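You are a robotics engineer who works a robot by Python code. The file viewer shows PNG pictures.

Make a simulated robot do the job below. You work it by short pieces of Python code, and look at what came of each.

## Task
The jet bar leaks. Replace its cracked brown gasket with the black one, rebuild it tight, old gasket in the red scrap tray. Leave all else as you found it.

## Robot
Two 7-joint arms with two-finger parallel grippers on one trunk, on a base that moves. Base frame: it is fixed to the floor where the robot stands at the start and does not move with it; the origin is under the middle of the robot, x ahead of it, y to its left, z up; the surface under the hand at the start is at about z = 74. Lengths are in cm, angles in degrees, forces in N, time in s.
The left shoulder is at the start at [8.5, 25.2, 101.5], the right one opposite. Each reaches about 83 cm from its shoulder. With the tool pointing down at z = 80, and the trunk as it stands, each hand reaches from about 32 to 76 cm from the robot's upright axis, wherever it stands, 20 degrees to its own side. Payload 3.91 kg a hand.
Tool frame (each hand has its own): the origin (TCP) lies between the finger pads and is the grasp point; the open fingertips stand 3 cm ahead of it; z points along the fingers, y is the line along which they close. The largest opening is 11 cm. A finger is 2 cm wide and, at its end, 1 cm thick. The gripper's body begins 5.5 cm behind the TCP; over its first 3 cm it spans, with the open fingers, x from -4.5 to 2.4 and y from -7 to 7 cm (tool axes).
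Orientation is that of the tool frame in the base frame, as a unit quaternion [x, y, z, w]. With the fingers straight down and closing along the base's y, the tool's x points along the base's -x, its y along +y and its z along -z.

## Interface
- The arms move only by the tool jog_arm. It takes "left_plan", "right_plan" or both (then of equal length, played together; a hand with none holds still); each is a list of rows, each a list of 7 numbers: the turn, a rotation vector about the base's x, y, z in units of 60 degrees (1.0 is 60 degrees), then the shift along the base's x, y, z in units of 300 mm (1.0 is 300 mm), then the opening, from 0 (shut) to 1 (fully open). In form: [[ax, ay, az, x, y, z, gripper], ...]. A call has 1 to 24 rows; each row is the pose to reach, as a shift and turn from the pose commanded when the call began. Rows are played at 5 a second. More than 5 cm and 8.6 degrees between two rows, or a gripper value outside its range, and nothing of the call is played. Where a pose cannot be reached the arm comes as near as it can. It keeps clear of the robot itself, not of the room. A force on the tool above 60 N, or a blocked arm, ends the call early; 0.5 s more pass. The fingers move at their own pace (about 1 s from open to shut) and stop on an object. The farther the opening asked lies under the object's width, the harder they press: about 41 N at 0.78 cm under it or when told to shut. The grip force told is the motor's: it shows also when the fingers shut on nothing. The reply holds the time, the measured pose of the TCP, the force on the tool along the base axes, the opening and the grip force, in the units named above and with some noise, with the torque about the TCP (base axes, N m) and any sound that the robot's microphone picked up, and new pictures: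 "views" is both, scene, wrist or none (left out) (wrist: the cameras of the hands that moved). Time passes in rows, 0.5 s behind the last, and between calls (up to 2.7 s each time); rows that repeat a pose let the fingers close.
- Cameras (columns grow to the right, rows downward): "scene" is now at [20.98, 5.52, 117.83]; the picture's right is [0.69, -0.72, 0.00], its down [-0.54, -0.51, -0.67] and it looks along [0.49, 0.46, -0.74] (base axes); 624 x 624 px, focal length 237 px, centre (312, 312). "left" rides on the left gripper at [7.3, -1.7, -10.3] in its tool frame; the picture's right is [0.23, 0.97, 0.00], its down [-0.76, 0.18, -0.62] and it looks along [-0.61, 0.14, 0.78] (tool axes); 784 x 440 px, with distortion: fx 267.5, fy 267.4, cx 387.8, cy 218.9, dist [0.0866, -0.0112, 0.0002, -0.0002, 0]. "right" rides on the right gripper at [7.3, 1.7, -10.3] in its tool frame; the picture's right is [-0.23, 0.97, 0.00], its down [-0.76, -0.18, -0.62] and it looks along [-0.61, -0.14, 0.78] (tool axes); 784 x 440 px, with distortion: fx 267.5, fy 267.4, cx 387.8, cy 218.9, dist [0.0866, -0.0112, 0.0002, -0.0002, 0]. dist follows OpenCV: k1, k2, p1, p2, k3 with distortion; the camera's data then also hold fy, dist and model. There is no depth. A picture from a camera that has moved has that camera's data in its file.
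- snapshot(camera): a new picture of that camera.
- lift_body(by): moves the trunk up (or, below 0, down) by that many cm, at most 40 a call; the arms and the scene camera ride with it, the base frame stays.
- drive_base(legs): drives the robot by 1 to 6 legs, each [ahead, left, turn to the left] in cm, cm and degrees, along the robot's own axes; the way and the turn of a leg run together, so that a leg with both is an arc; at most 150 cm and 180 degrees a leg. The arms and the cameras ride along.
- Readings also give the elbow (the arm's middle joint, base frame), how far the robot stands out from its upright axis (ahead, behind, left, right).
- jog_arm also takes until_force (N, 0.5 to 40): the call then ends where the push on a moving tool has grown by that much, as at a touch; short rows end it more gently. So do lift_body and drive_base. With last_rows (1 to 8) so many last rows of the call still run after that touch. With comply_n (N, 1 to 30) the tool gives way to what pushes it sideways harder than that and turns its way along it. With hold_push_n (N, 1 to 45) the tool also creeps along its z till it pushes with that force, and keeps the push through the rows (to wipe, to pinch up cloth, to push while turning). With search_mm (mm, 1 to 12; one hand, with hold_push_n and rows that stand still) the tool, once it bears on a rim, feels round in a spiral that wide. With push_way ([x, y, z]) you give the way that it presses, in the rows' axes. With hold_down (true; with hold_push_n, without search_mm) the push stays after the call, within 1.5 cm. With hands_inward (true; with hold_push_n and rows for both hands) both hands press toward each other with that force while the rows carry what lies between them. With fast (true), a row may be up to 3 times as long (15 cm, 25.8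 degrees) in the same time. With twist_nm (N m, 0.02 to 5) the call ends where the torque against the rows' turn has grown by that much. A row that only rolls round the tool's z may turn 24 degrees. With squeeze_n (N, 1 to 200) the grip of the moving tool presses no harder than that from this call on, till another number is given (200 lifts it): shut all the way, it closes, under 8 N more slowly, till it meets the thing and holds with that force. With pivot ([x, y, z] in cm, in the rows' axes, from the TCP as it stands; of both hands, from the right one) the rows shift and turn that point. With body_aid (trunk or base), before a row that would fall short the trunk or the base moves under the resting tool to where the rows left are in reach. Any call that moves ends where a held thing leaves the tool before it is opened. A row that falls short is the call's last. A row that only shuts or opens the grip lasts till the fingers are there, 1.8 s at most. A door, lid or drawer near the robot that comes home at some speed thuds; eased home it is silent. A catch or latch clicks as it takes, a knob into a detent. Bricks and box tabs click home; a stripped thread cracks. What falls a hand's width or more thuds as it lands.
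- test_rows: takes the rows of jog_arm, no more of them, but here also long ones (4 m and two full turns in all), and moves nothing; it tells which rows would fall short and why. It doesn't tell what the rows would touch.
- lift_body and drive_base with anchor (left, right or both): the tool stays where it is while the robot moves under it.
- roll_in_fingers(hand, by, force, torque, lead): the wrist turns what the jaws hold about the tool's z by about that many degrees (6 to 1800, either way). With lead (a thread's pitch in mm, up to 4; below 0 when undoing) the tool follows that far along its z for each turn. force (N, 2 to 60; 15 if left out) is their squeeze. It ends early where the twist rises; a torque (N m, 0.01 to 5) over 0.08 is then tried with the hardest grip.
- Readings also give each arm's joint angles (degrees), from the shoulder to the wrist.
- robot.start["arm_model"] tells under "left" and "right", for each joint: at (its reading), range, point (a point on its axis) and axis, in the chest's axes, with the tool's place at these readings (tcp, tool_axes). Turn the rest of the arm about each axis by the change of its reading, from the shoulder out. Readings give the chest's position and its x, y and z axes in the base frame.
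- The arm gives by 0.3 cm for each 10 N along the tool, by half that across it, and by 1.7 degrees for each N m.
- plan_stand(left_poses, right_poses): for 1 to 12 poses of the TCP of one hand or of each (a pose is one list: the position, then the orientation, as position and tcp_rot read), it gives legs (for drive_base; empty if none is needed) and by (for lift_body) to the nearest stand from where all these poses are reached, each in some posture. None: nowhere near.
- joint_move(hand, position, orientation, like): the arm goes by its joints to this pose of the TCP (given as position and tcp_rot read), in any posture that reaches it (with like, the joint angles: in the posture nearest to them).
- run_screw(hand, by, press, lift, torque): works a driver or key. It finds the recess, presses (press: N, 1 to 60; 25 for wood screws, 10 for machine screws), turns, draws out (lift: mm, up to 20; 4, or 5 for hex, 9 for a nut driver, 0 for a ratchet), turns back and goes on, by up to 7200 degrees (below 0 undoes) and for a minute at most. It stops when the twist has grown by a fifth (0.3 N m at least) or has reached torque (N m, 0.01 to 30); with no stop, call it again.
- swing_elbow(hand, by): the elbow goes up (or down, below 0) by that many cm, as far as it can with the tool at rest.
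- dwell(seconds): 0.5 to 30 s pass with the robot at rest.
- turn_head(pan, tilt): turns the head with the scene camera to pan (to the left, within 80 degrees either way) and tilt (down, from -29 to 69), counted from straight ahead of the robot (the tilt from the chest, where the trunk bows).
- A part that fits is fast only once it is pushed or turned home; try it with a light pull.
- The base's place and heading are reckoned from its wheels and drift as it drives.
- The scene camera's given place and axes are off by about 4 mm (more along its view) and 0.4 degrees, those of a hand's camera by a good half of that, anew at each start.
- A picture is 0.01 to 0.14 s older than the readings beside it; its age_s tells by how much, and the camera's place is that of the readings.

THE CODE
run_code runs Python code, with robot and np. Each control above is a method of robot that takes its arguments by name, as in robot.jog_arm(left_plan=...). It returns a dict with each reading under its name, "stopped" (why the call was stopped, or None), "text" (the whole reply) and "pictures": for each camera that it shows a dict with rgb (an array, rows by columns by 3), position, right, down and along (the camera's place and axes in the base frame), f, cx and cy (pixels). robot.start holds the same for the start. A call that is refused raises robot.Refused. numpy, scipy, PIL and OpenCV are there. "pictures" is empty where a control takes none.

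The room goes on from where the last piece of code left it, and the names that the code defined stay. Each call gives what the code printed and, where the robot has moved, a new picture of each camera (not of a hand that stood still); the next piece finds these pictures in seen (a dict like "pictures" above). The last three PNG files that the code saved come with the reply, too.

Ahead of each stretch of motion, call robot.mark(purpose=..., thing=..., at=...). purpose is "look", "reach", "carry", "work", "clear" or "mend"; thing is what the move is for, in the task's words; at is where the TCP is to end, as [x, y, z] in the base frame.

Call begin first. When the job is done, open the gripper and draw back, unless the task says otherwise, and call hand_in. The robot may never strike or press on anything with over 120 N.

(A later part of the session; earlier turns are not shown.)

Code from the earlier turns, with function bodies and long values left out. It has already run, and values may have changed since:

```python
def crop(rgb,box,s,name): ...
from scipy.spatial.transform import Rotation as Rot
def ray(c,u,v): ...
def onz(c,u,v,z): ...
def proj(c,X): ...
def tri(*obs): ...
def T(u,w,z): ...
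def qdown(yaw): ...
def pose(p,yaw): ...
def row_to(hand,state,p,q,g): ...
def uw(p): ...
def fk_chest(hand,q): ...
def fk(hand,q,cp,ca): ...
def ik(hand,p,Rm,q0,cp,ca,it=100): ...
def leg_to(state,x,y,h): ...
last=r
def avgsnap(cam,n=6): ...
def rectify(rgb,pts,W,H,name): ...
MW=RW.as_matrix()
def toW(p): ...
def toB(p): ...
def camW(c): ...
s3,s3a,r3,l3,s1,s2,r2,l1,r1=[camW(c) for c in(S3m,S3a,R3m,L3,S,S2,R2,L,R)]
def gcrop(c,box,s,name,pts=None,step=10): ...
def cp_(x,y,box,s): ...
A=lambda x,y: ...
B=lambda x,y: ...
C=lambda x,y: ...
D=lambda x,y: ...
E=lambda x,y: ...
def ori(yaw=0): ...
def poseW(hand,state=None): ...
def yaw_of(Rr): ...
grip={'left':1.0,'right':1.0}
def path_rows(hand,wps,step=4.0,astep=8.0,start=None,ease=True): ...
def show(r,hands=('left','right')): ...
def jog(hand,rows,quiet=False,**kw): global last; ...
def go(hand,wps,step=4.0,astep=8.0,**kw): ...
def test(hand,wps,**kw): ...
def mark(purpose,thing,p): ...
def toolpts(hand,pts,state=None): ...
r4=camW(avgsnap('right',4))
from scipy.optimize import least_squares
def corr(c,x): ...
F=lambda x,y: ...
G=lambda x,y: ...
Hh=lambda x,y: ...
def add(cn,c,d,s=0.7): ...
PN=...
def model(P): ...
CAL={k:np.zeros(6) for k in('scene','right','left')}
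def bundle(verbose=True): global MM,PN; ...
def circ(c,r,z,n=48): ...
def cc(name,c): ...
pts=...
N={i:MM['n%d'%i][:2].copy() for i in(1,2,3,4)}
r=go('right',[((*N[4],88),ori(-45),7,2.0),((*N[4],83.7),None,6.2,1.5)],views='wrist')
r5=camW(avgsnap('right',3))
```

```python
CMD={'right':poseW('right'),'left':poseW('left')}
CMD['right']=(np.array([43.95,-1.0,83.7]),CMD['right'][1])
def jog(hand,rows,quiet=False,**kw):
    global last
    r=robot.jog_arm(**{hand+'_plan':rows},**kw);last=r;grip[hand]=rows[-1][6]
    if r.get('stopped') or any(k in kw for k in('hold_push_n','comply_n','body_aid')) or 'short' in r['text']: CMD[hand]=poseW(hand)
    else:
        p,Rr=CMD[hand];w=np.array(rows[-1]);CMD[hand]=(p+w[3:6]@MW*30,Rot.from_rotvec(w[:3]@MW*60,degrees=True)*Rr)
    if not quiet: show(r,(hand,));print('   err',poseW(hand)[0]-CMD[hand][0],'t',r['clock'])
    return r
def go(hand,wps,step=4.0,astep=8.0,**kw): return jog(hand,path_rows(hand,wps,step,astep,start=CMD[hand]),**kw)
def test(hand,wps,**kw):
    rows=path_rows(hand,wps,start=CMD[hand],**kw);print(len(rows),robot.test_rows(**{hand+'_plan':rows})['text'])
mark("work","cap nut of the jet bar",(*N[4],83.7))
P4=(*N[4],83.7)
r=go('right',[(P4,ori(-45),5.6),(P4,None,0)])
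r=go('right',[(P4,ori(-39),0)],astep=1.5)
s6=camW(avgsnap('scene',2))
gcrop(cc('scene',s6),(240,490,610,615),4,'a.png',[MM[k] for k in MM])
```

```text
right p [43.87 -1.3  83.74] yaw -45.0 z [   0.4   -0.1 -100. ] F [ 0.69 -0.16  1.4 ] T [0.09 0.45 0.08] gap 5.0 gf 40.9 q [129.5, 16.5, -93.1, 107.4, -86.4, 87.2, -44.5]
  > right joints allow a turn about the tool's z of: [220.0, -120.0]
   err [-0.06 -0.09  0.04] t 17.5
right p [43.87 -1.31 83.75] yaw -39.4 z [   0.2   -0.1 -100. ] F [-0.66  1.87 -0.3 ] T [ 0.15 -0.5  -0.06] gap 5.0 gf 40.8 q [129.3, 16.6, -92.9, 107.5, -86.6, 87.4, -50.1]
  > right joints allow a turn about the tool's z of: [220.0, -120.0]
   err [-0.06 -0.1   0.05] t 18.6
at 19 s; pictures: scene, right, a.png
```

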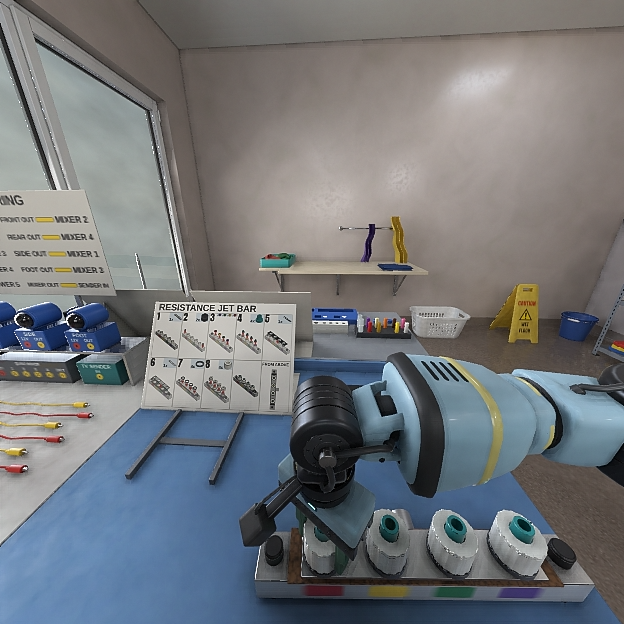

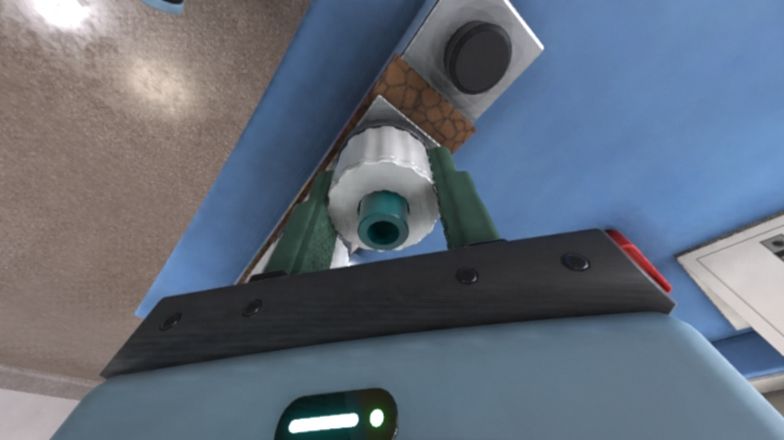

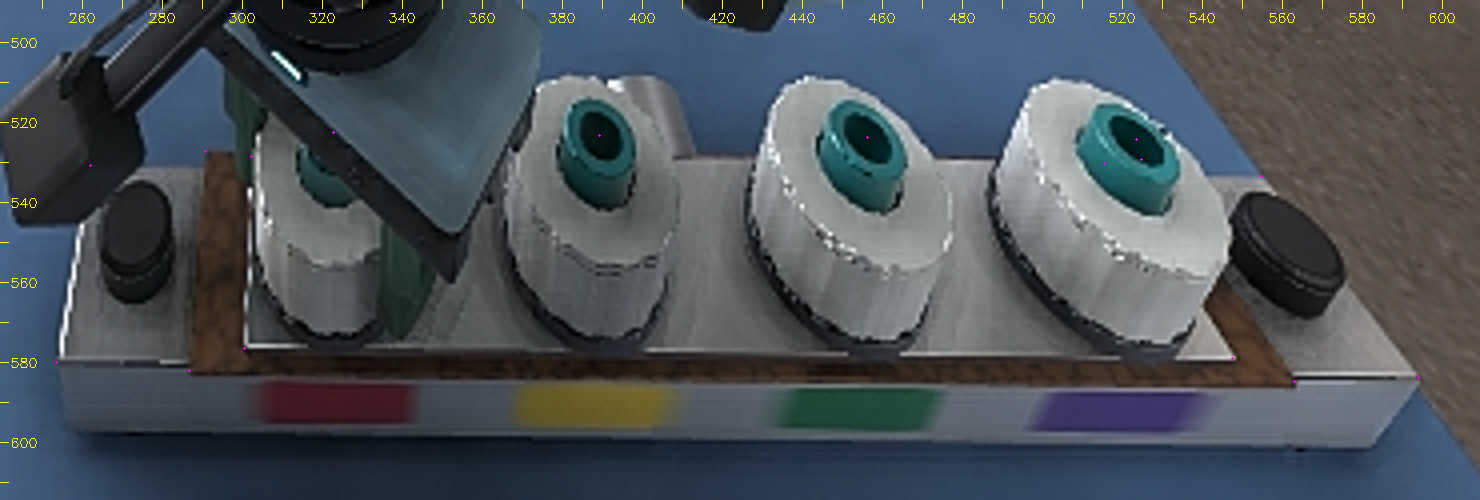

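```python
def roll(hand,by,**kw):
    global last
    r=robot.roll_in_fingers(hand=hand,by=by,**kw);last=r;CMD[hand]=poseW(hand);show(r,(hand,));print('t',r['clock'])
    grip[hand]=0 if r[hand+'_grip_force']>3 else r[hand+'_finger_gap']/11
    return r
r=roll('right',-1080,lead=-3,force=20)
```

```text
right p [43.95 -1.35 84.55] yaw 61.1 z [  -0.1   -0.6 -100. ] F [ 0.22 -0.52 -0.1 ] T [ 0.01  0.03 -0.01] gap 7.61 gf 0.1 q [118.2, 15.8, -79.8, 107.0, -93.5, 100.3, -150.8]
  > left_mean force: [-0.04, 0.19, -0.12]
  > right_mean force: [-0.11, -0.03, 0.06]
  > fingers rolled: -1000.0
  > strokes: 7
t 90.4
at 90 s; pictures: scene, right
```

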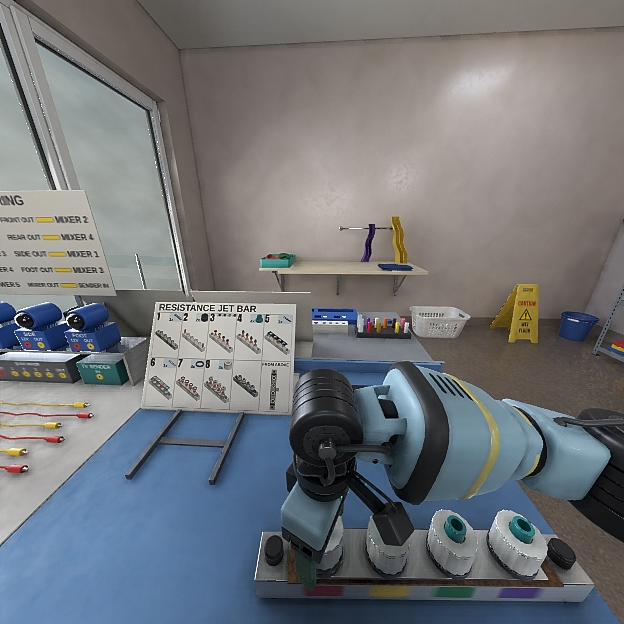

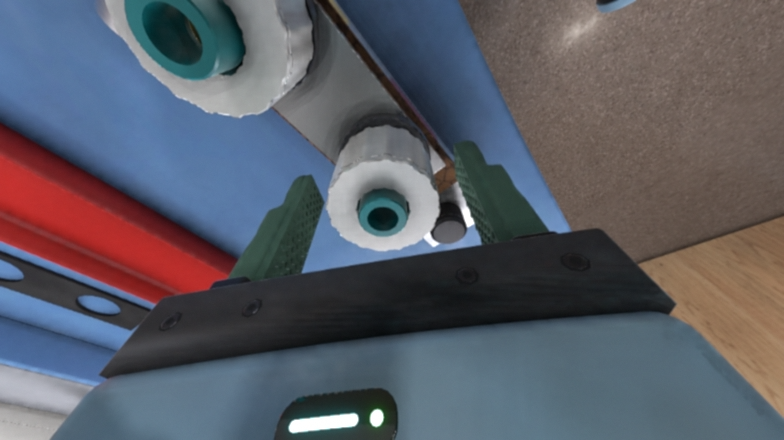

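```python
r6=camW(avgsnap('right',3));st6=last
gcrop(cc('right',r6),(300,90,480,270),5,'a.png',np.vstack([circ(N[4],2.55,84.83),circ(N[4],2.55,80.73),circ(N[4],1.05,85.58,24)]))
gcrop(cc('right',r6),(90,0,330,130),5,'b.png',np.vstack([circ(N[3],2.55,84.),circ(N[3],1.05,85.58,24)]))
gcrop(cc('scene',camW(avgsnap('scene',2))),(260,490,420,615),7,'c.png',np.vstack([circ(N[4],2.55,84.83),circ(N[4],2.55,80.73)]))
```

```text
at 90 s; pictures: a.png, b.png, c.png
```

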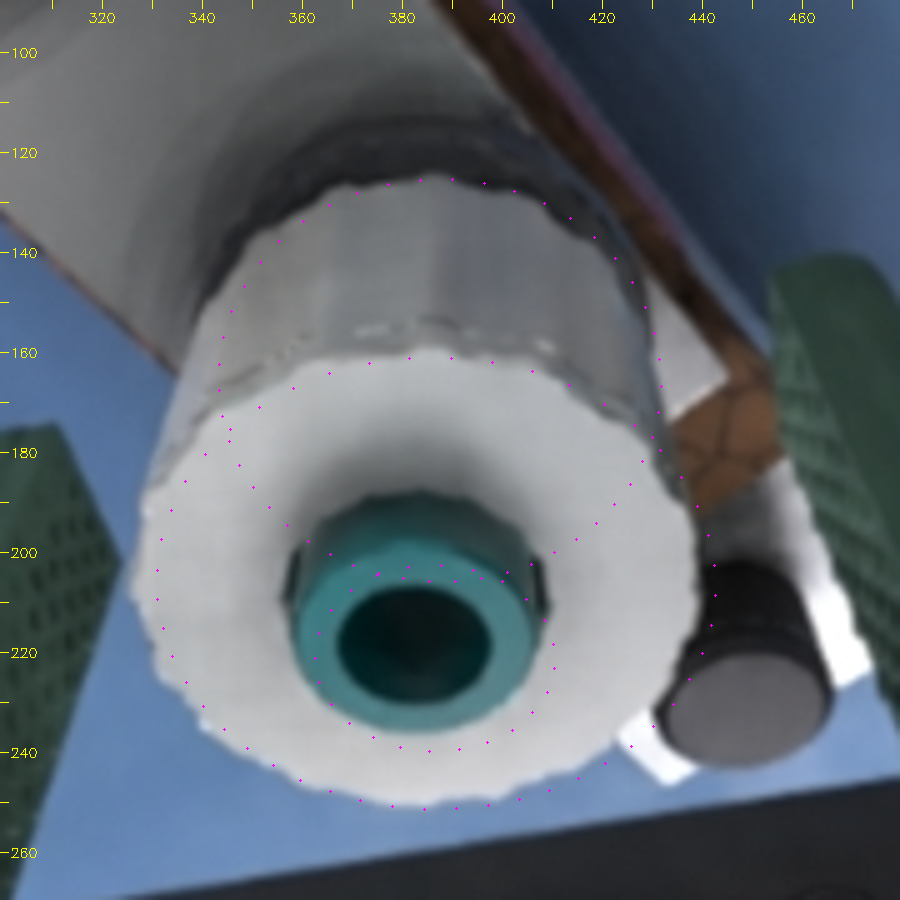

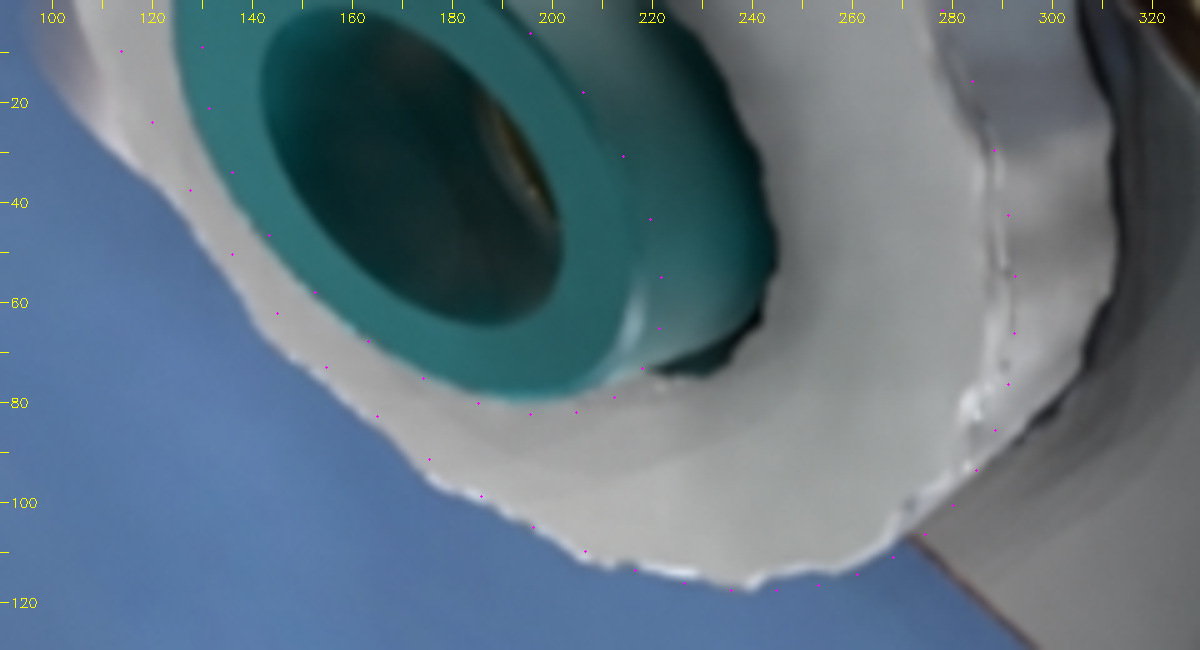

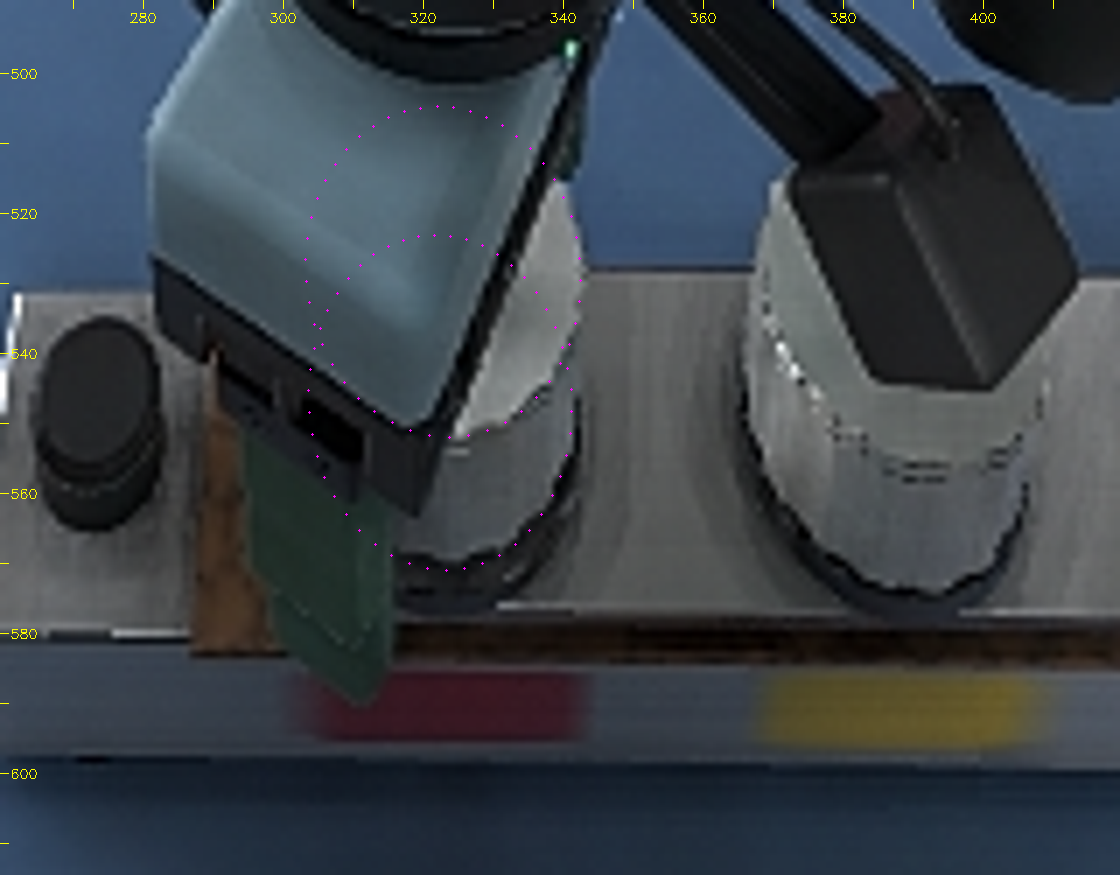

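```python
r=roll('right',-900,lead=-3,force=20)
I=lambda x,y:cp_(x,y,(300,90),5);J=lambda x,y:cp_(x,y,(90,0),5);K=lambda x,y:cp_(x,y,(280,60),4)
add('right',r5,{'n4':K(393,693),'sFL':K(356,149),'gBL':K(763,252)})
add('right',r6,{'n4':I(415,645),'n3':J(412,165)})
bundle()
```

```text
STOPPED it has come off its thread and is still held
right p [44.04 -1.31 85.07] yaw 60.9 z [   0.1   -0.7 -100. ] F [-0.67  0.48 -0.5 ] T [0.02 0.   0.04] gap 4.99 gf 19.6 q [120.5, 15.8, -81.4, 106.8, -91.8, 98.8, -150.6]
  > fingers rolled: -180.0
  > strokes: 2
  > stopped: it has come off its thread and is still held
t 107.2
bx=43.90(0.05) by=-14.25(0.06) ba=-0.49(0.19) pitch=8.64(0.04) zn=85.33(0.12) zs=79.05(0.15) zg=78.62(0.14) zb=78.26(0.14) sw=2.58(0.03) sl=15.82(0.06) gw=2.92(0.03) gl=17.59(0.07) bw=2.64(0.03) bl=21.95(0.08) hx=83.28(0.37) hy=-20.72(0.23) ha=-3.11(0.64) zt=74.10(0.34) fdy=0.04(0.03) fdz=-0.04(0.10) fw=0.99(0.02)
{'scene': array([-0.09,  0.46,  0.22, -0.3 , -0.21,  0.03]), 'right': array([ 0.27,  0.  ,  0.2 , -0.  , -0.14, -0.34]), 'left': array([0., 0., 0., 0., 0., 0.])}
rms 0.6754211395559536 [(('right', 'f', 1, 1), np.float64(-2.4)), (('right', 'f', -1, 1), np.float64(-2.9)), (('scene', 'f', 1, -1), np.float64(-2.0))]
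[array([ 43.79, -27.2 ,  85.33]), array([ 43.86, -18.57,  85.33]), array([43.94, -9.93, 85.33]), array([44.01, -1.3 , 85.33])]
at 107 s; pictures: scene, right
```

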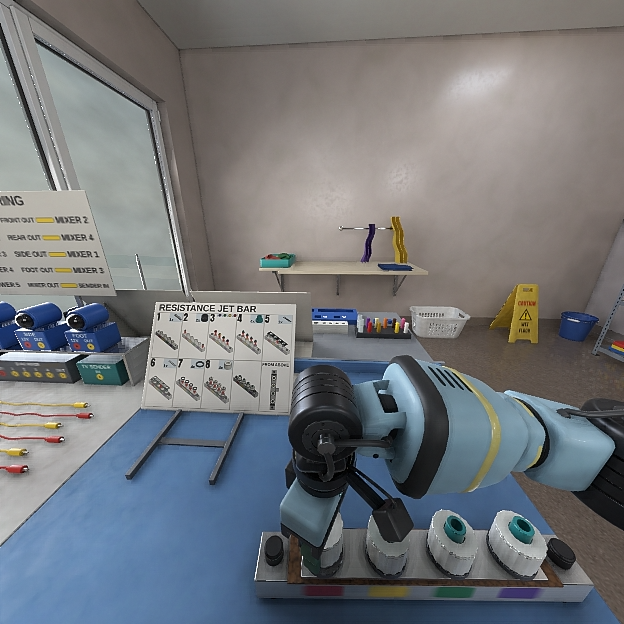

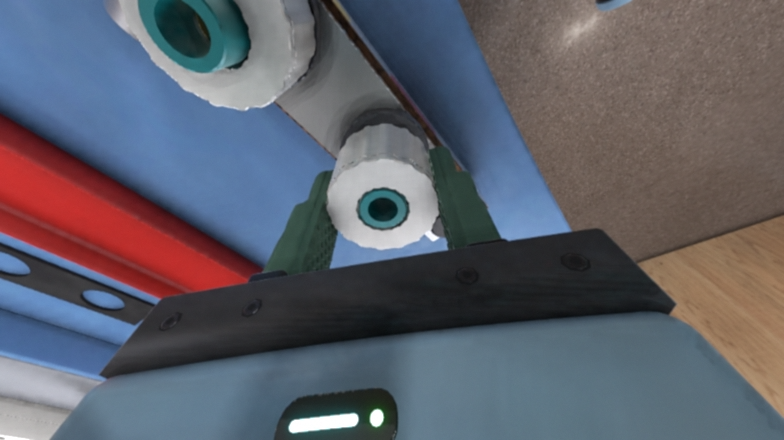

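```python
N={i:MM['n%d'%i][:2].copy() for i in(1,2,3,4)}
PK={i:np.array([53.2,N[i][1]]) for i in N}
p,Rr=CMD['right']
mark("carry","cap nut of the jet bar",(*PK[4],78.1))
r=go('right',[(p+[0,0,2],None,0,1.0),(p+[0,0,5.5],None,0,2.0),((46.5,-1.3,91.7),ori(45),0),((51.5,-1.3,90.5),ori(22),0),((*PK[4],86),ori(5),0),((*PK[4],81),ori(0),0,2.6),((*PK[4],79.3),None,0,1.0)])
r=go('right',[((*PK[4],77.3),None,0,0.2)],until_force=3)
```

```text
right p [53.28 -1.24 79.44] yaw 0.2 z [  -0.1    0.2 -100. ] F [ 0.17  0.15 -0.3 ] T [ 0.01  0.03 -0.02] gap 4.97 gf 40.0 q [120.7, 12.9, -90.1, 86.0, -93.8, 88.7, -107.1]
  > right joints allow a turn about the tool's z of: [280.0, -60.0]
   err [0.08 0.06 0.14] t 110.9
STOPPED stopped in row 10 (right hand): the force on the tool changed by as much as was asked; the commanded pose now lies on the row's line, as far along as the tool got
right p [53.06 -1.23 77.65] yaw 0.2 z [  -0.1    0.2 -100. ] F [-0.15  0.17 -1.2 ] T [ 0.01 -0.08 -0.01] gap 4.97 gf 40.1 q [119.0, 13.0, -91.1, 86.0, -95.3, 87.2, -107.1]
  > right joints allow a turn about the tool's z of: [280.0, -60.0]
  > stopped in row 10 (right hand): the force on the tool changed by as much as was asked; the commanded pose now lies on the row's line, as far along as the tool got
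   err [0. 0. 0.] t 113.5
at 114 s; pictures: scene, right
```

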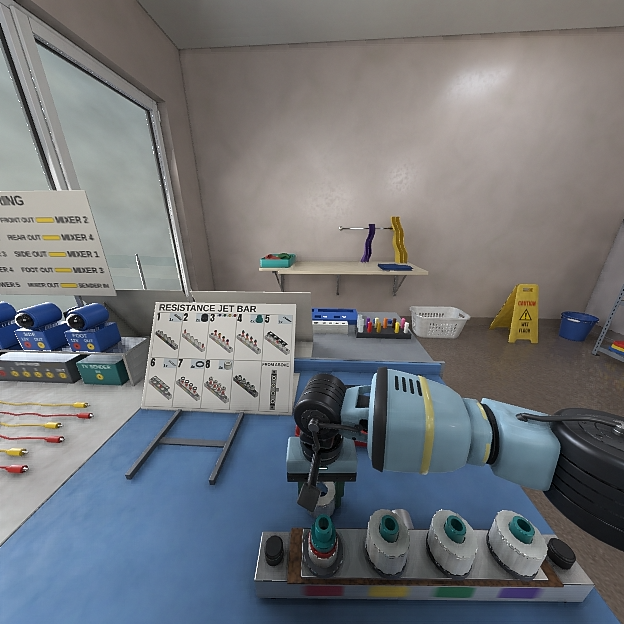

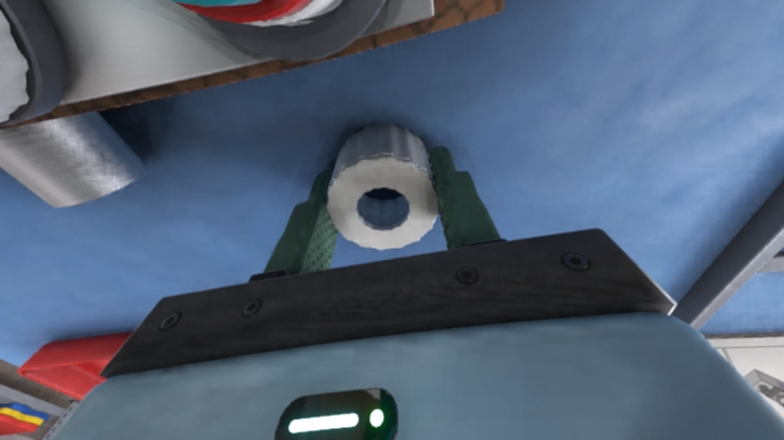

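```python
PARK={4:poseW('right')[0].copy()}
from scipy.ndimage import map_coordinates, gaussian_filter
def fitcirc(c,cen,r,z,sign=0,w=0.25,chan=None,angs=None,fitr=False,n=72,it=3):
    im=c['rgb'].astype(float);im=im.mean(2) if chan is None else im@np.array(chan,float);im=gaussian_filter(im,0.7)
    cen=np.array(cen[:2],float);t=np.linspace(0,2*np.pi,n,endpoint=False) if angs is None else np.radians(angs)
    for k in range(it):
        rs=r+np.linspace(-w,w,41);dr=[];wt=[]
        for a in t:
            uv=proj(c,np.c_[cen[0]+rs*np.cos(a),cen[1]+rs*np.sin(a),np.full(41,z)])
            g=np.gradient(map_coordinates(im,[uv[:,1],uv[:,0]],order=3,mode='nearest',prefilter=False))
            g=np.abs(g) if sign==0 else g*sign
            j=np.argmax(g);dr.append(rs[j]-r);wt.append(1. if 0<j<40 and g[j]>0 else 0.)
        dr=np.array(dr);wt=np.array(wt);Am=np.c_[np.cos(t),np.sin(t)]
        if fitr: Am=np.c_[Am,np.ones(len(t))]
        s=least_squares(lambda x:(Am@x-dr)*wt,np.zeros(Am.shape[1]),loss='cauchy',f_scale=0.03).x
        cen+=s[:2]
        if fitr:r+=s[2]
        e=(Am@s-dr)[wt>0]
    return cen,round(float(r),3),round(float(np.median(np.abs(e))),3),int(wt.sum())
for c,i in((r4,4),(r5,4),(r6,4),(r4,3),(r3,3),(r3,2),(r3,1)): print(i,fitcirc(cc('right',c),N[i],0.68,PN['zn'],1,fitr=True),N[i])
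p=CMD['right'][0]
mark("clear","cap nut of the jet bar",p+[0,0,6])
r=go('right',[(p,None,6.6),(p,None,6.6),(p+[0,0,2],None,6.6),(p+[0,0,6],None,6.6)],views='none') if False else None
mark("reach","second cap nut of the jet bar",(*N[3],83.6))
r=go('right',[(p,None,5.8),(p,None,6.6),(p+[0,0,1.5],None,6.6),(p+[0,0,5],None,6.6),((52.5,-2.5,87),ori(-16),6.6),((49,-6,90.5),ori(-48),6.6),((*N[3],90),ori(-80),6.6),((*N[3],83.6),None,6.4,2.0)])
r7=camW(avgsnap('right',3));st7=last
print(fitcirc(cc('right',r7),N[3],0.68,PN['zn'],1,fitr=True),N[3])
```

```text
4 (array([44.05, -1.35]), 0.668, 0.0, 72) [44.01 -1.3 ]
4 (array([44.01, -1.3 ]), 0.684, 0.001, 72) [44.01 -1.3 ]
4 (array([44.05, -1.29]), 0.677, 0.0, 72) [44.01 -1.3 ]
3 (array([43.98, -9.99]), 0.658, 0.01, 68) [43.94 -9.93]
3 (array([43.93, -9.9 ]), 0.667, 0.0, 72) [43.94 -9.93]
2 (array([ 43.86, -18.54]), 0.674, 0.001, 62) [ 43.86 -18.57]
1 (array([ 43.8 , -27.18]), 0.667, 0.001, 72) [ 43.79 -27.2 ]
right p [44.   -9.74 83.48] yaw -80.1 z [  -0.2    0.2 -100. ] F [ 0.02  0.32 -0.6 ] T [-0.03 -0.01  0.03] gap 6.49 gf 0.0 q [124.7, 31.6, -88.5, 116.8, -89.3, 91.2, -14.9]
  > right joints allow a turn about the tool's z of: [180.0, -150.0]
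   err [ 0.07  0.19 -0.12] t 118.3
(array([43.89, -9.91]), 0.689, 0.001, 52) [43.94 -9.93]
at 118 s; pictures: scene, right
```

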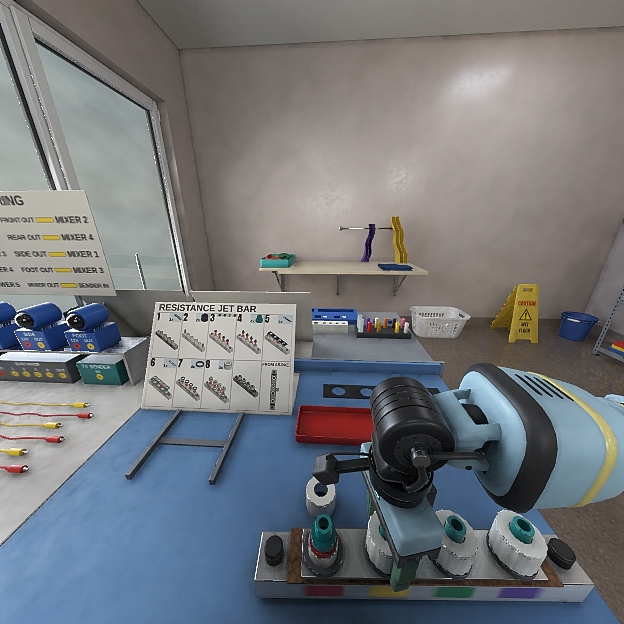

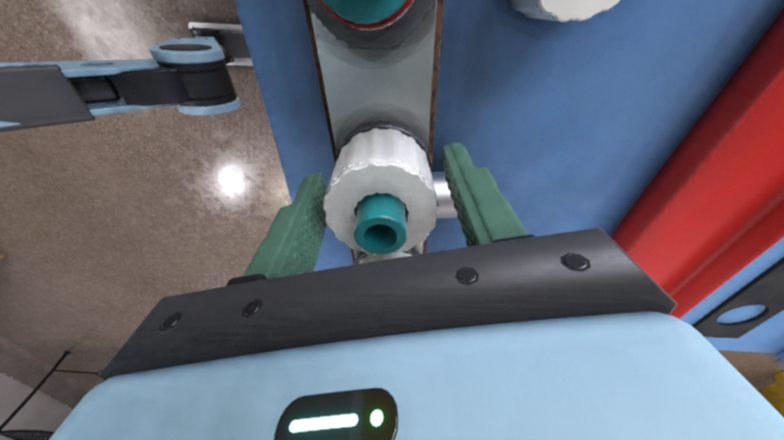

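```python
P3=(*N[3],83.6)
mark("work","second cap nut of the jet bar",P3)
r=go('right',[(P3,None,5.6),(P3,None,0),(P3,None,0),(P3,ori(-79),0)],astep=0.5)
r=go('right',[(P3,ori(-78),0)],astep=0.5)
r=go('right',[(P3,ori(-76.5),0)],astep=0.5)
```

```text
right p [43.84 -9.86 83.45] yaw -79.6 z [  -0.4    0.  -100. ] F [-3.68  2.1  -1.1 ] T [-0.01 -0.04 -0.34] gap 5.02 gf 41.0 q [124.7, 31.7, -88.5, 116.9, -89.2, 91.3, -15.4]
  > right joints allow a turn about the tool's z of: [180.0, -150.0]
   err [-0.1   0.07 -0.15] t 120.1
right p [43.84 -9.86 83.46] yaw -78.8 z [  -0.6    0.3 -100. ] F [-6.49  2.89 -0.8 ] T [-0.1  -0.19 -0.31] gap 5.02 gf 40.4 q [124.7, 31.7, -88.5, 116.8, -89.1, 91.3, -16.2]
  > right joints allow a turn about the tool's z of: [190.0, -150.0]
   err [-0.1   0.07 -0.14] t 120.7
right p [43.84 -9.86 83.46] yaw -77.2 z [  -0.6    0.2 -100. ] F [-5.54  1.76 -1.2 ] T [ 0.19 -0.25 -0.2 ] gap 5.02 gf 41.0 q [124.6, 31.7, -88.4, 116.8, -89.2, 91.3, -17.8]
  > right joints allow a turn about the tool's z of: [190.0, -150.0]
   err [-0.1   0.07 -0.14] t 121.5
at 122 s; pictures: scene, right
```

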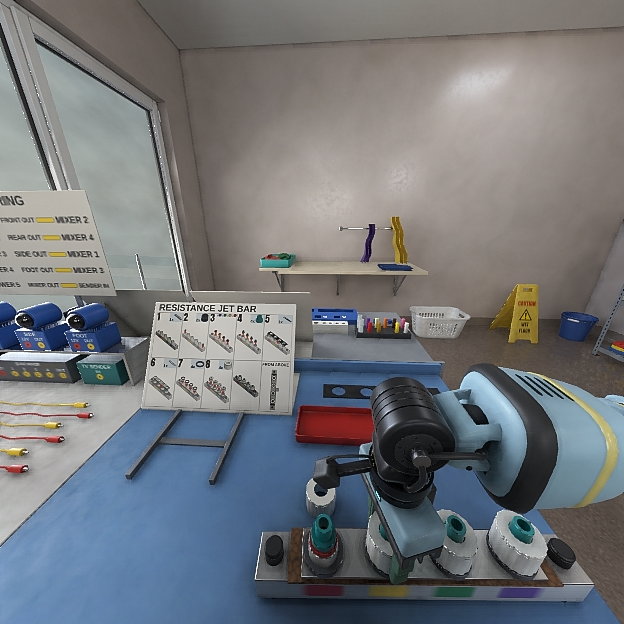

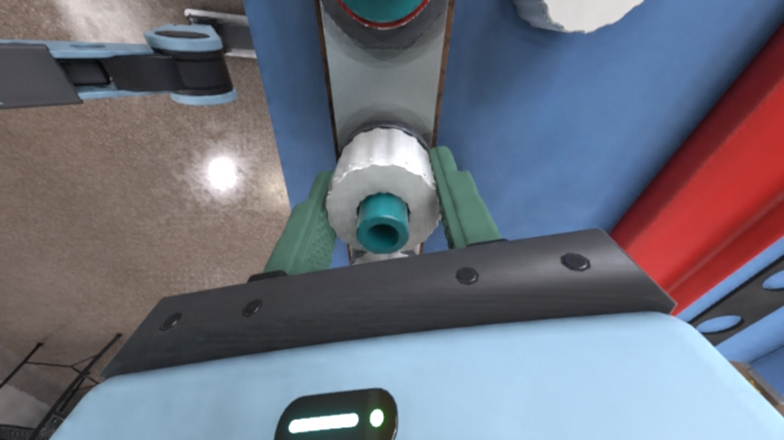

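```python
r=roll('right',-1400,lead=-3,force=20)
```

```text
right p [43.86 -9.99 84.45] yaw 52.4 z [   1.2   -0.2 -100. ] F [ 0.32 -0.56 -0.1 ] T [ 0.   -0.02 -0.03] gap 6.47 gf 0.0 q [112.3, 29.9, -73.0, 117.5, -95.5, 104.4, -147.5]
  > left_mean force: [0.05, 0.06, -0.22]
  > right_mean force: [0.05, -0.08, 0.27]
  > fingers rolled: -1030.0
  > strokes: 7
t 190.5
at 191 s; pictures: scene, right
```

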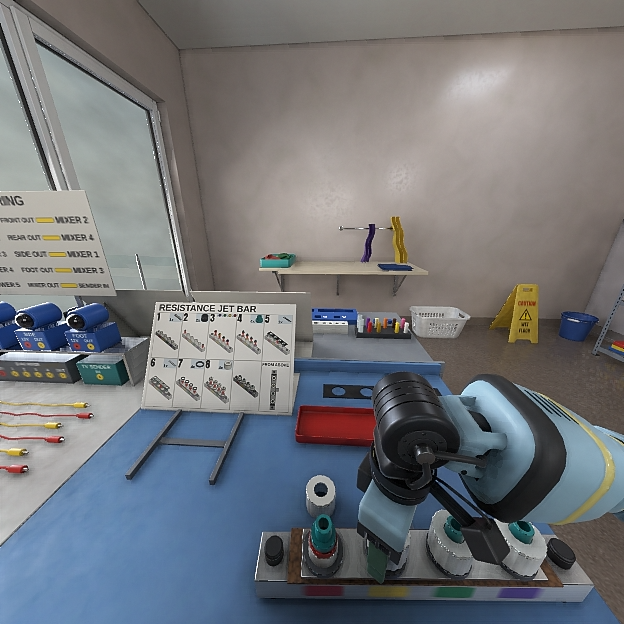

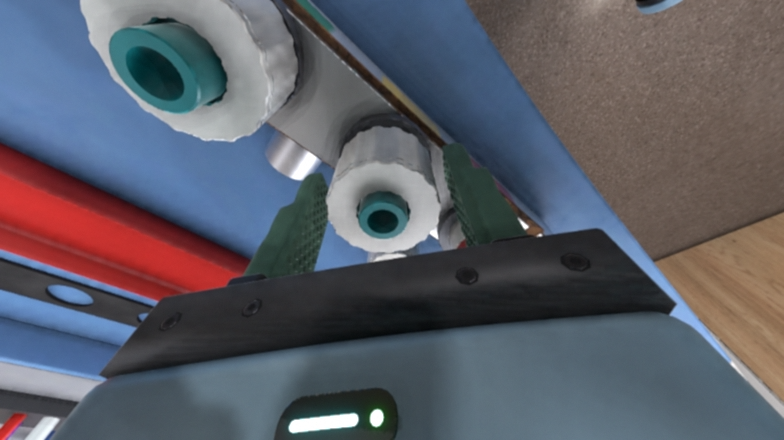

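```python
r=roll('right',-400,lead=-3,force=20)
```

```text
STOPPED it has come off its thread and is still held
right p [43.9  -9.77 85.02] yaw 52.8 z [   0.6   -0.1 -100. ] F [ 0.48 -0.41 -1.  ] T [0.01 0.04 0.  ] gap 5.03 gf 20.1 q [117.6, 30.7, -77.9, 117.1, -92.1, 100.3, -147.3]
  > fingers rolled: -180.0
  > strokes: 2
  > stopped: it has come off its thread and is still held
t 206.5
at 206 s; pictures: scene, right
```

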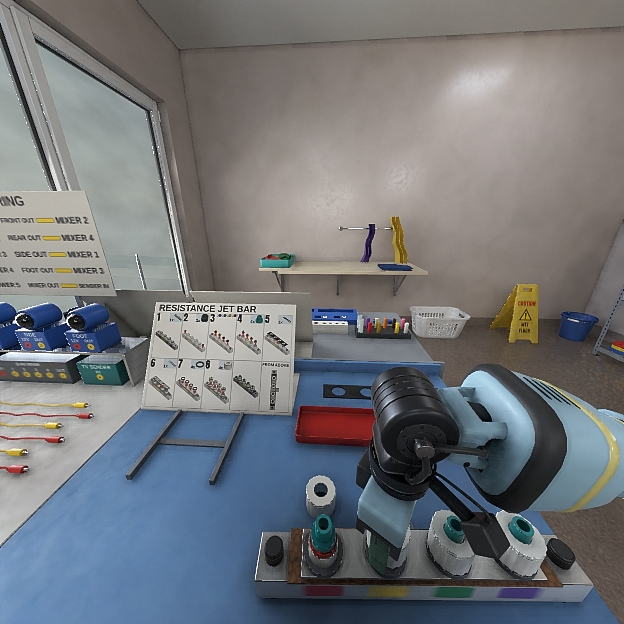

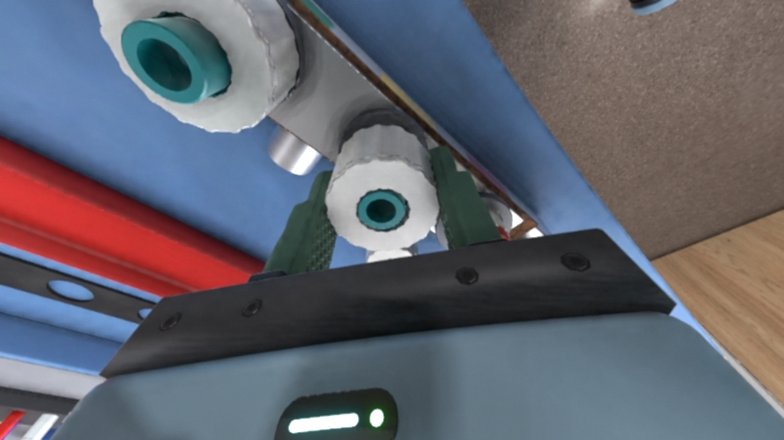

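```python
ORD={4:'first',3:'second',2:'third',1:'fourth'}
def park_cap(i):
    p,Rr=CMD['right'];y0=yaw_of(Rr);y=PK[i][1]
    mark("carry",ORD[i]+" cap nut of the jet bar",(*PK[i],77.7))
    go('right',[(p+[0,0,2],None,0,1.0),(p+[0,0,5.5],None,0,2.0),((46.5,y,91.7),ori(y0*.72),0),((51.5,y,90.5),ori(y0*.36),0),((*PK[i],86),ori(y0*.08),0),((*PK[i],81),ori(0),0,2.6),((*PK[i],78.6),None,0,1.2)],quiet=True)
    r=go('right',[((*PK[i],77.0),None,0,0.2)],until_force=3)
    PARK[i]=poseW('right')[0].copy();return r
def to_cap(i):
    p=CMD['right'][0];y=p[1]
    mark("reach",ORD[i]+" cap nut of the jet bar",(*N[i],83.6))
    r=go('right',[(p,None,5.8),(p,None,6.6),(p+[0,0,1.5],None,6.6),(p+[0,0,5],None,6.6),((52.5,y-1.3,87),ori(-16),6.6),((49,y-4.7,90.5),ori(-48),6.6),((*N[i],90),ori(-80),6.6),((*N[i],83.6),None,6.4,2.0)])
    c=camW(avgsnap('right',2));print(fitcirc(cc('right',c),N[i],0.68,PN['zn'],1),N[i]);return c
r=park_cap(3)
if r['stopped']: c=to_cap(2)
```

```text
STOPPED stopped in row 8 (right hand): the force on the tool changed by as much as was asked; the commanded pose now lies on the row's line, as far along as the tool got
right p [ 53.21 -10.05  77.33] yaw -0.2 z [   0.1   -0.2 -100. ] F [-0.32  0.02  1.  ] T [ 0.01 -0.02 -0.02] gap 4.99 gf 39.6 q [119.5, 26.7, -91.6, 95.6, -95.2, 86.5, -111.1]
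  > right joints allow a turn about the tool's z of: [280.0, -60.0]
  > stopped in row 8 (right hand): the force on the tool changed by as much as was asked; the commanded pose now lies on the row's line, as far along as the tool got
   err [0. 0. 0.] t 212.0
right p [ 43.72 -18.76  83.69] yaw -79.9 z [   0.     0.4 -100. ] F [ 0.72  0.47 -0.9 ] T [ 0.04 -0.01 -0.01] gap 6.41 gf 0.1 q [125.7, 47.3, -88.7, 123.1, -88.6, 91.1, -24.5]
  > right joints allow a turn about the tool's z of: [190.0, -140.0]
   err [-0.14 -0.19  0.09] t 216.5
(array([ 43.76, -18.45]), 0.68, 0.011, 54) [ 43.86 -18.57]
at 216 s; pictures: scene, right
```

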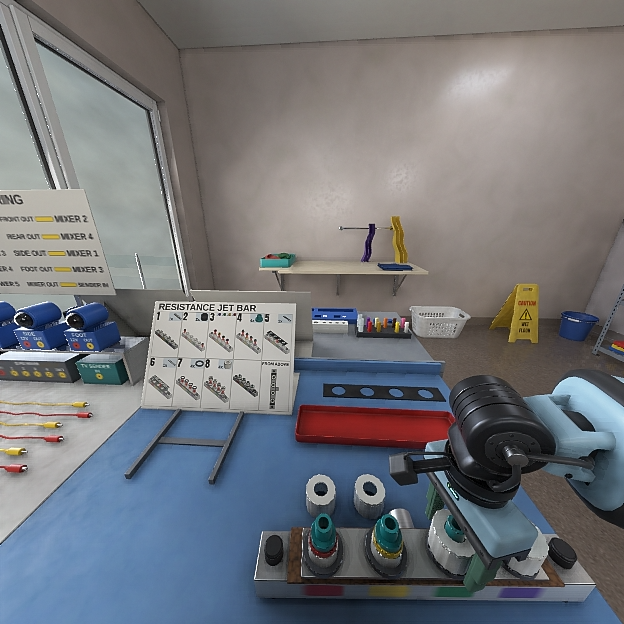

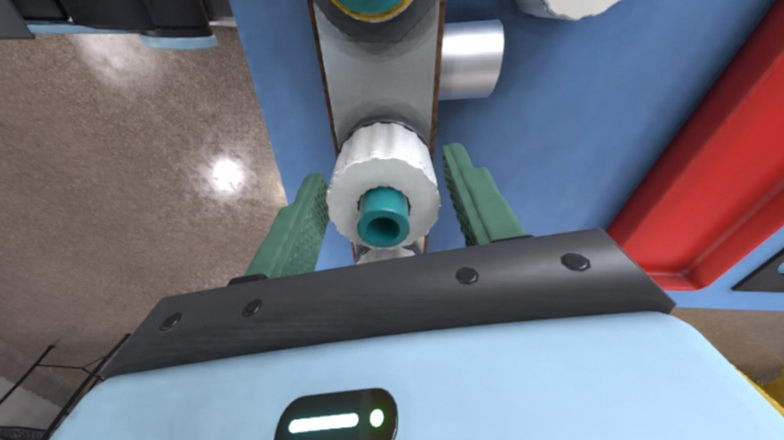

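```python
def undo_cap(i,cen):
    pm=poseW('right')[0];p=CMD['right'][0].copy();p[:2]+=0.8*(np.array(cen)-pm[:2])
    mark("work",ORD[i]+" cap nut of the jet bar",p)
    r=go('right',[(p,None,5.6),(p,None,0),(p,None,0),(p,ori(-72),0)],astep=4)
    F=np.array(r['right_contact_force'])
    if np.linalg.norm(F)>10 or r['stopped']: return r
    r=go('right',[(p+[0,0,122/360*.3],ori(50),0)],astep=12)
    for k in range(2):
        r=roll('right',-1100,lead=-3,force=20)
        if r['stopped']: break
    return r
r=undo_cap(2,(43.8,-18.48))
```

```text
right p [ 43.74 -18.44  83.6 ] yaw -72.0 z [   0.2   -0.2 -100. ] F [-3.24 -1.94  0.1 ] T [ 0.16 -0.26 -0.09] gap 5.03 gf 41.0 q [126.1, 46.9, -89.4, 122.8, -88.5, 90.7, -32.4]
  > right joints allow a turn about the tool's z of: [200.0, -140.0]
   err [-0.18 -0.1   0.  ] t 218.1
right p [ 43.72 -18.48  83.74] yaw 50.0 z [  -0.2    0.1 -100. ] F [-3.71 -5.31 -0.9 ] T [-0.02 -0.19 -0.07] gap 5.03 gf 41.2 q [125.8, 46.8, -88.5, 122.7, -88.2, 91.6, -154.3]
  > right joints allow a turn about the tool's z of: [320.0, -10.0]
   err [-0.21 -0.14  0.04] t 220.6
right p [ 43.83 -18.52  84.49] yaw 39.9 z [   0.7   -0.7 -100. ] F [ 0.   -1.08 -0.5 ] T [ 0.02 -0.01 -0.03] gap 6.44 gf 0.0 q [105.4, 42.7, -63.2, 122.9, -95.7, 109.0, -144.4]
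  > left_mean force: [0.02, -0.25, 0.18]
  > right_mean force: [0.01, -0.23, 0.01]
  > fingers rolled: -890.0
  > strokes: 6
t 286.7
STOPPED it has come off its thread and is still held
right p [ 43.91 -18.49  85.32] yaw 40.5 z [   0.7   -1.  -100. ] F [-0.15  0.17  0.2 ] T [-0.01 -0.01 -0.02] gap 4.99 gf 19.2 q [111.3, 43.9, -68.4, 122.7, -92.6, 105.9, -144.1]
  > fingers rolled: -360.0
  > strokes: 3
  > stopped: it has come off its thread and is still held
t 315.2
at 315 s; pictures: scene, right
```

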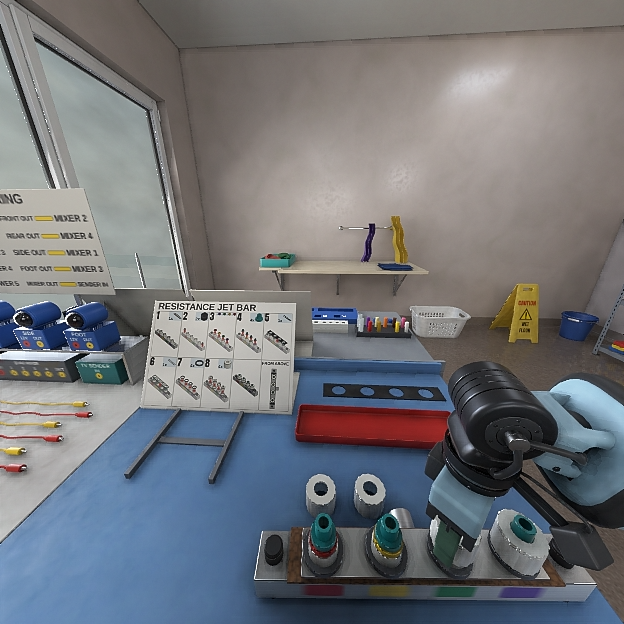

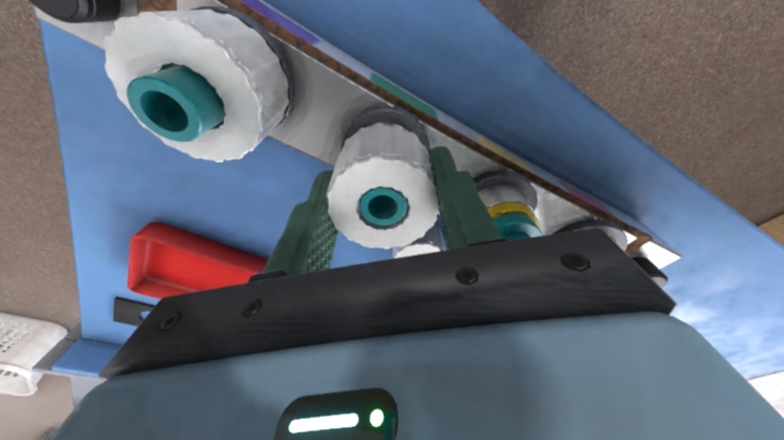

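```python
r=park_cap(2)
if r['stopped']: c=to_cap(1)
```

```text
STOPPED stopped in row 7 (right hand): the force on the tool changed by as much as was asked; the commanded pose now lies on the row's line, as far along as the tool got
right p [ 53.05 -18.5   77.63] yaw 0.2 z [   0.3   -0.5 -100. ] F [0.07 0.19 0.1 ] T [-0.01  0.    0.  ] gap 4.98 gf 40.4 q [116.2, 39.3, -86.0, 101.4, -97.3, 89.9, -118.5]
  > right joints allow a turn about the tool's z of: [290.0, -50.0]
  > stopped in row 7 (right hand): the force on the tool changed by as much as was asked; the commanded pose now lies on the row's line, as far along as the tool got
   err [0. 0. 0.] t 320.3
right p [ 43.83 -27.48  83.65] yaw -80.2 z [  -0.1    0.6 -100. ] F [ 0.02 -0.22 -0.3 ] T [-0.02  0.01 -0.02] gap 6.45 gf 0.0 q [120.3, 61.7, -81.7, 124.1, -89.4, 94.3, -37.8]
  > right joints allow a turn about the tool's z of: [210.0, -130.0]
   err [ 0.04 -0.27  0.05] t 325.1
(array([ 43.74, -27.1 ]), 0.68, 0.002, 54) [ 43.79 -27.2 ]
at 325 s; pictures: scene, right
```

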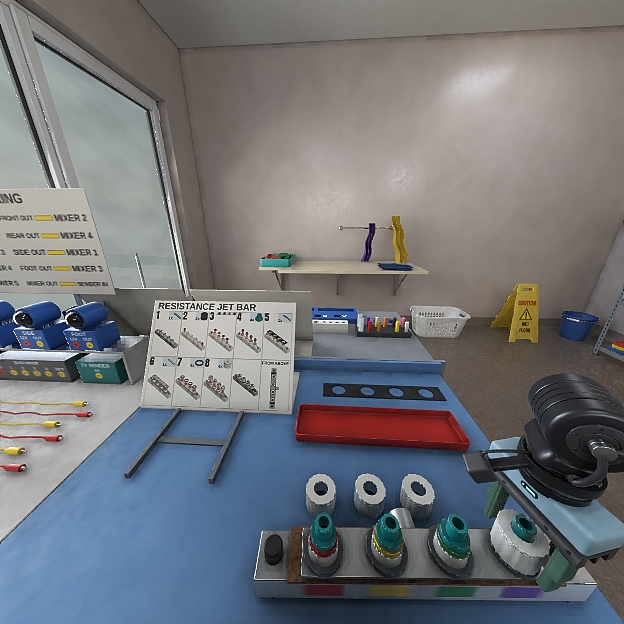

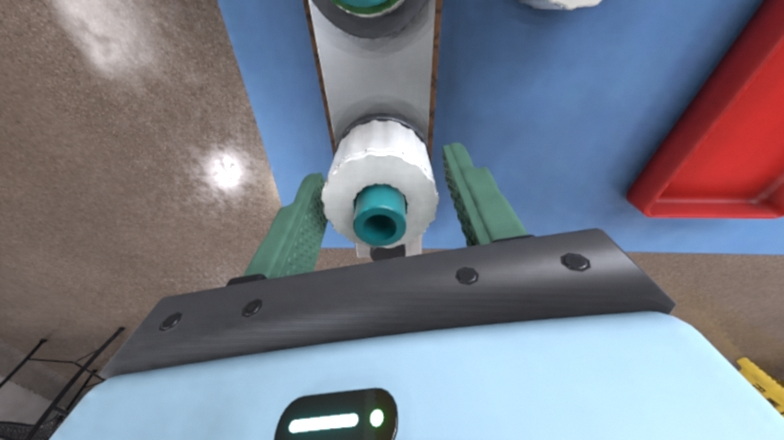

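```python
def undo_cap(i,cen,yend=40):
    pm=poseW('right')[0];p=CMD['right'][0].copy();p[:2]+=0.7*(np.array(cen)-pm[:2])
    mark("work",ORD[i]+" cap nut of the jet bar",p)
    r=go('right',[(p,None,5.6),(p,None,0),(p,None,0),(p,ori(-72),0)],astep=4)
    F=np.array(r['right_contact_force'])
    if np.linalg.norm(F)>10 or r['stopped']: return r
    r=go('right',[(p+[0,0,(yend+72)/360*.3],ori(yend),0)],astep=12)
    for k in range(2):
        r=roll('right',-1100,lead=-3,force=20)
        if r['stopped']: break
    return r
r=undo_cap(1,(43.75,-27.12),35)
```

```text
right p [ 43.59 -27.01  83.54] yaw -72.7 z [   0.     0.4 -100. ] F [-4.77 -1.45  0.7 ] T [-0.09 -0.32 -0.15] gap 5.03 gf 39.5 q [120.0, 61.2, -81.4, 124.2, -89.5, 94.7, -44.7]
  > right joints allow a turn about the tool's z of: [210.0, -120.0]
   err [-0.14 -0.06 -0.06] t 326.7
right p [ 43.64 -26.96  83.73] yaw 34.7 z [  -0.2   -0.3 -100. ] F [-0.97 -3.27  2.8 ] T [ 0.07 -0.09 -0.04] gap 5.03 gf 39.2 q [120.1, 61.0, -81.5, 124.2, -89.5, 95.0, -151.8]
  > right joints allow a turn about the tool's z of: [320.0, -20.0]
   err [-0.09 -0.    0.04] t 328.8
right p [ 43.66 -27.1   84.48] yaw 35.0 z [   1.1    0.1 -100. ] F [-0.91  0.68  0.5 ] T [0.01 0.04 0.03] gap 6.41 gf 0.1 q [96.5, 55.5, -51.5, 124.6, -95.9, 110.2, -152.7]
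  > left_mean force: [-0.11, -0.29, 0.12]
  > right_mean force: [0.27, -0.04, -0.01]
  > fingers rolled: -900.0
  > strokes: 6
t 393.8
STOPPED it turns too hard, or the strokes slip, at about 1.24 N m
right p [ 43.36 -27.08  84.78] yaw 168.3 z [   2.1   -0.5 -100. ] F [ 0.67  0.06 -0.3 ] T [ 0.03 -0.    0.01] gap 6.42 gf 0.0 q [93.9, 54.5, -47.8, 125.6, -96.9, 112.5, 74.5]
  > left_mean force: [-0.09, 0.14, -0.12]
  > right_mean force: [0.1, -0.18, -0.04]
  > fingers rolled: -254.0
  > strokes: 6
  > stopped: it turns too hard, or the strokes slip, at about 1.24 N m
t 444.5
at 445 s; pictures: scene, right
```

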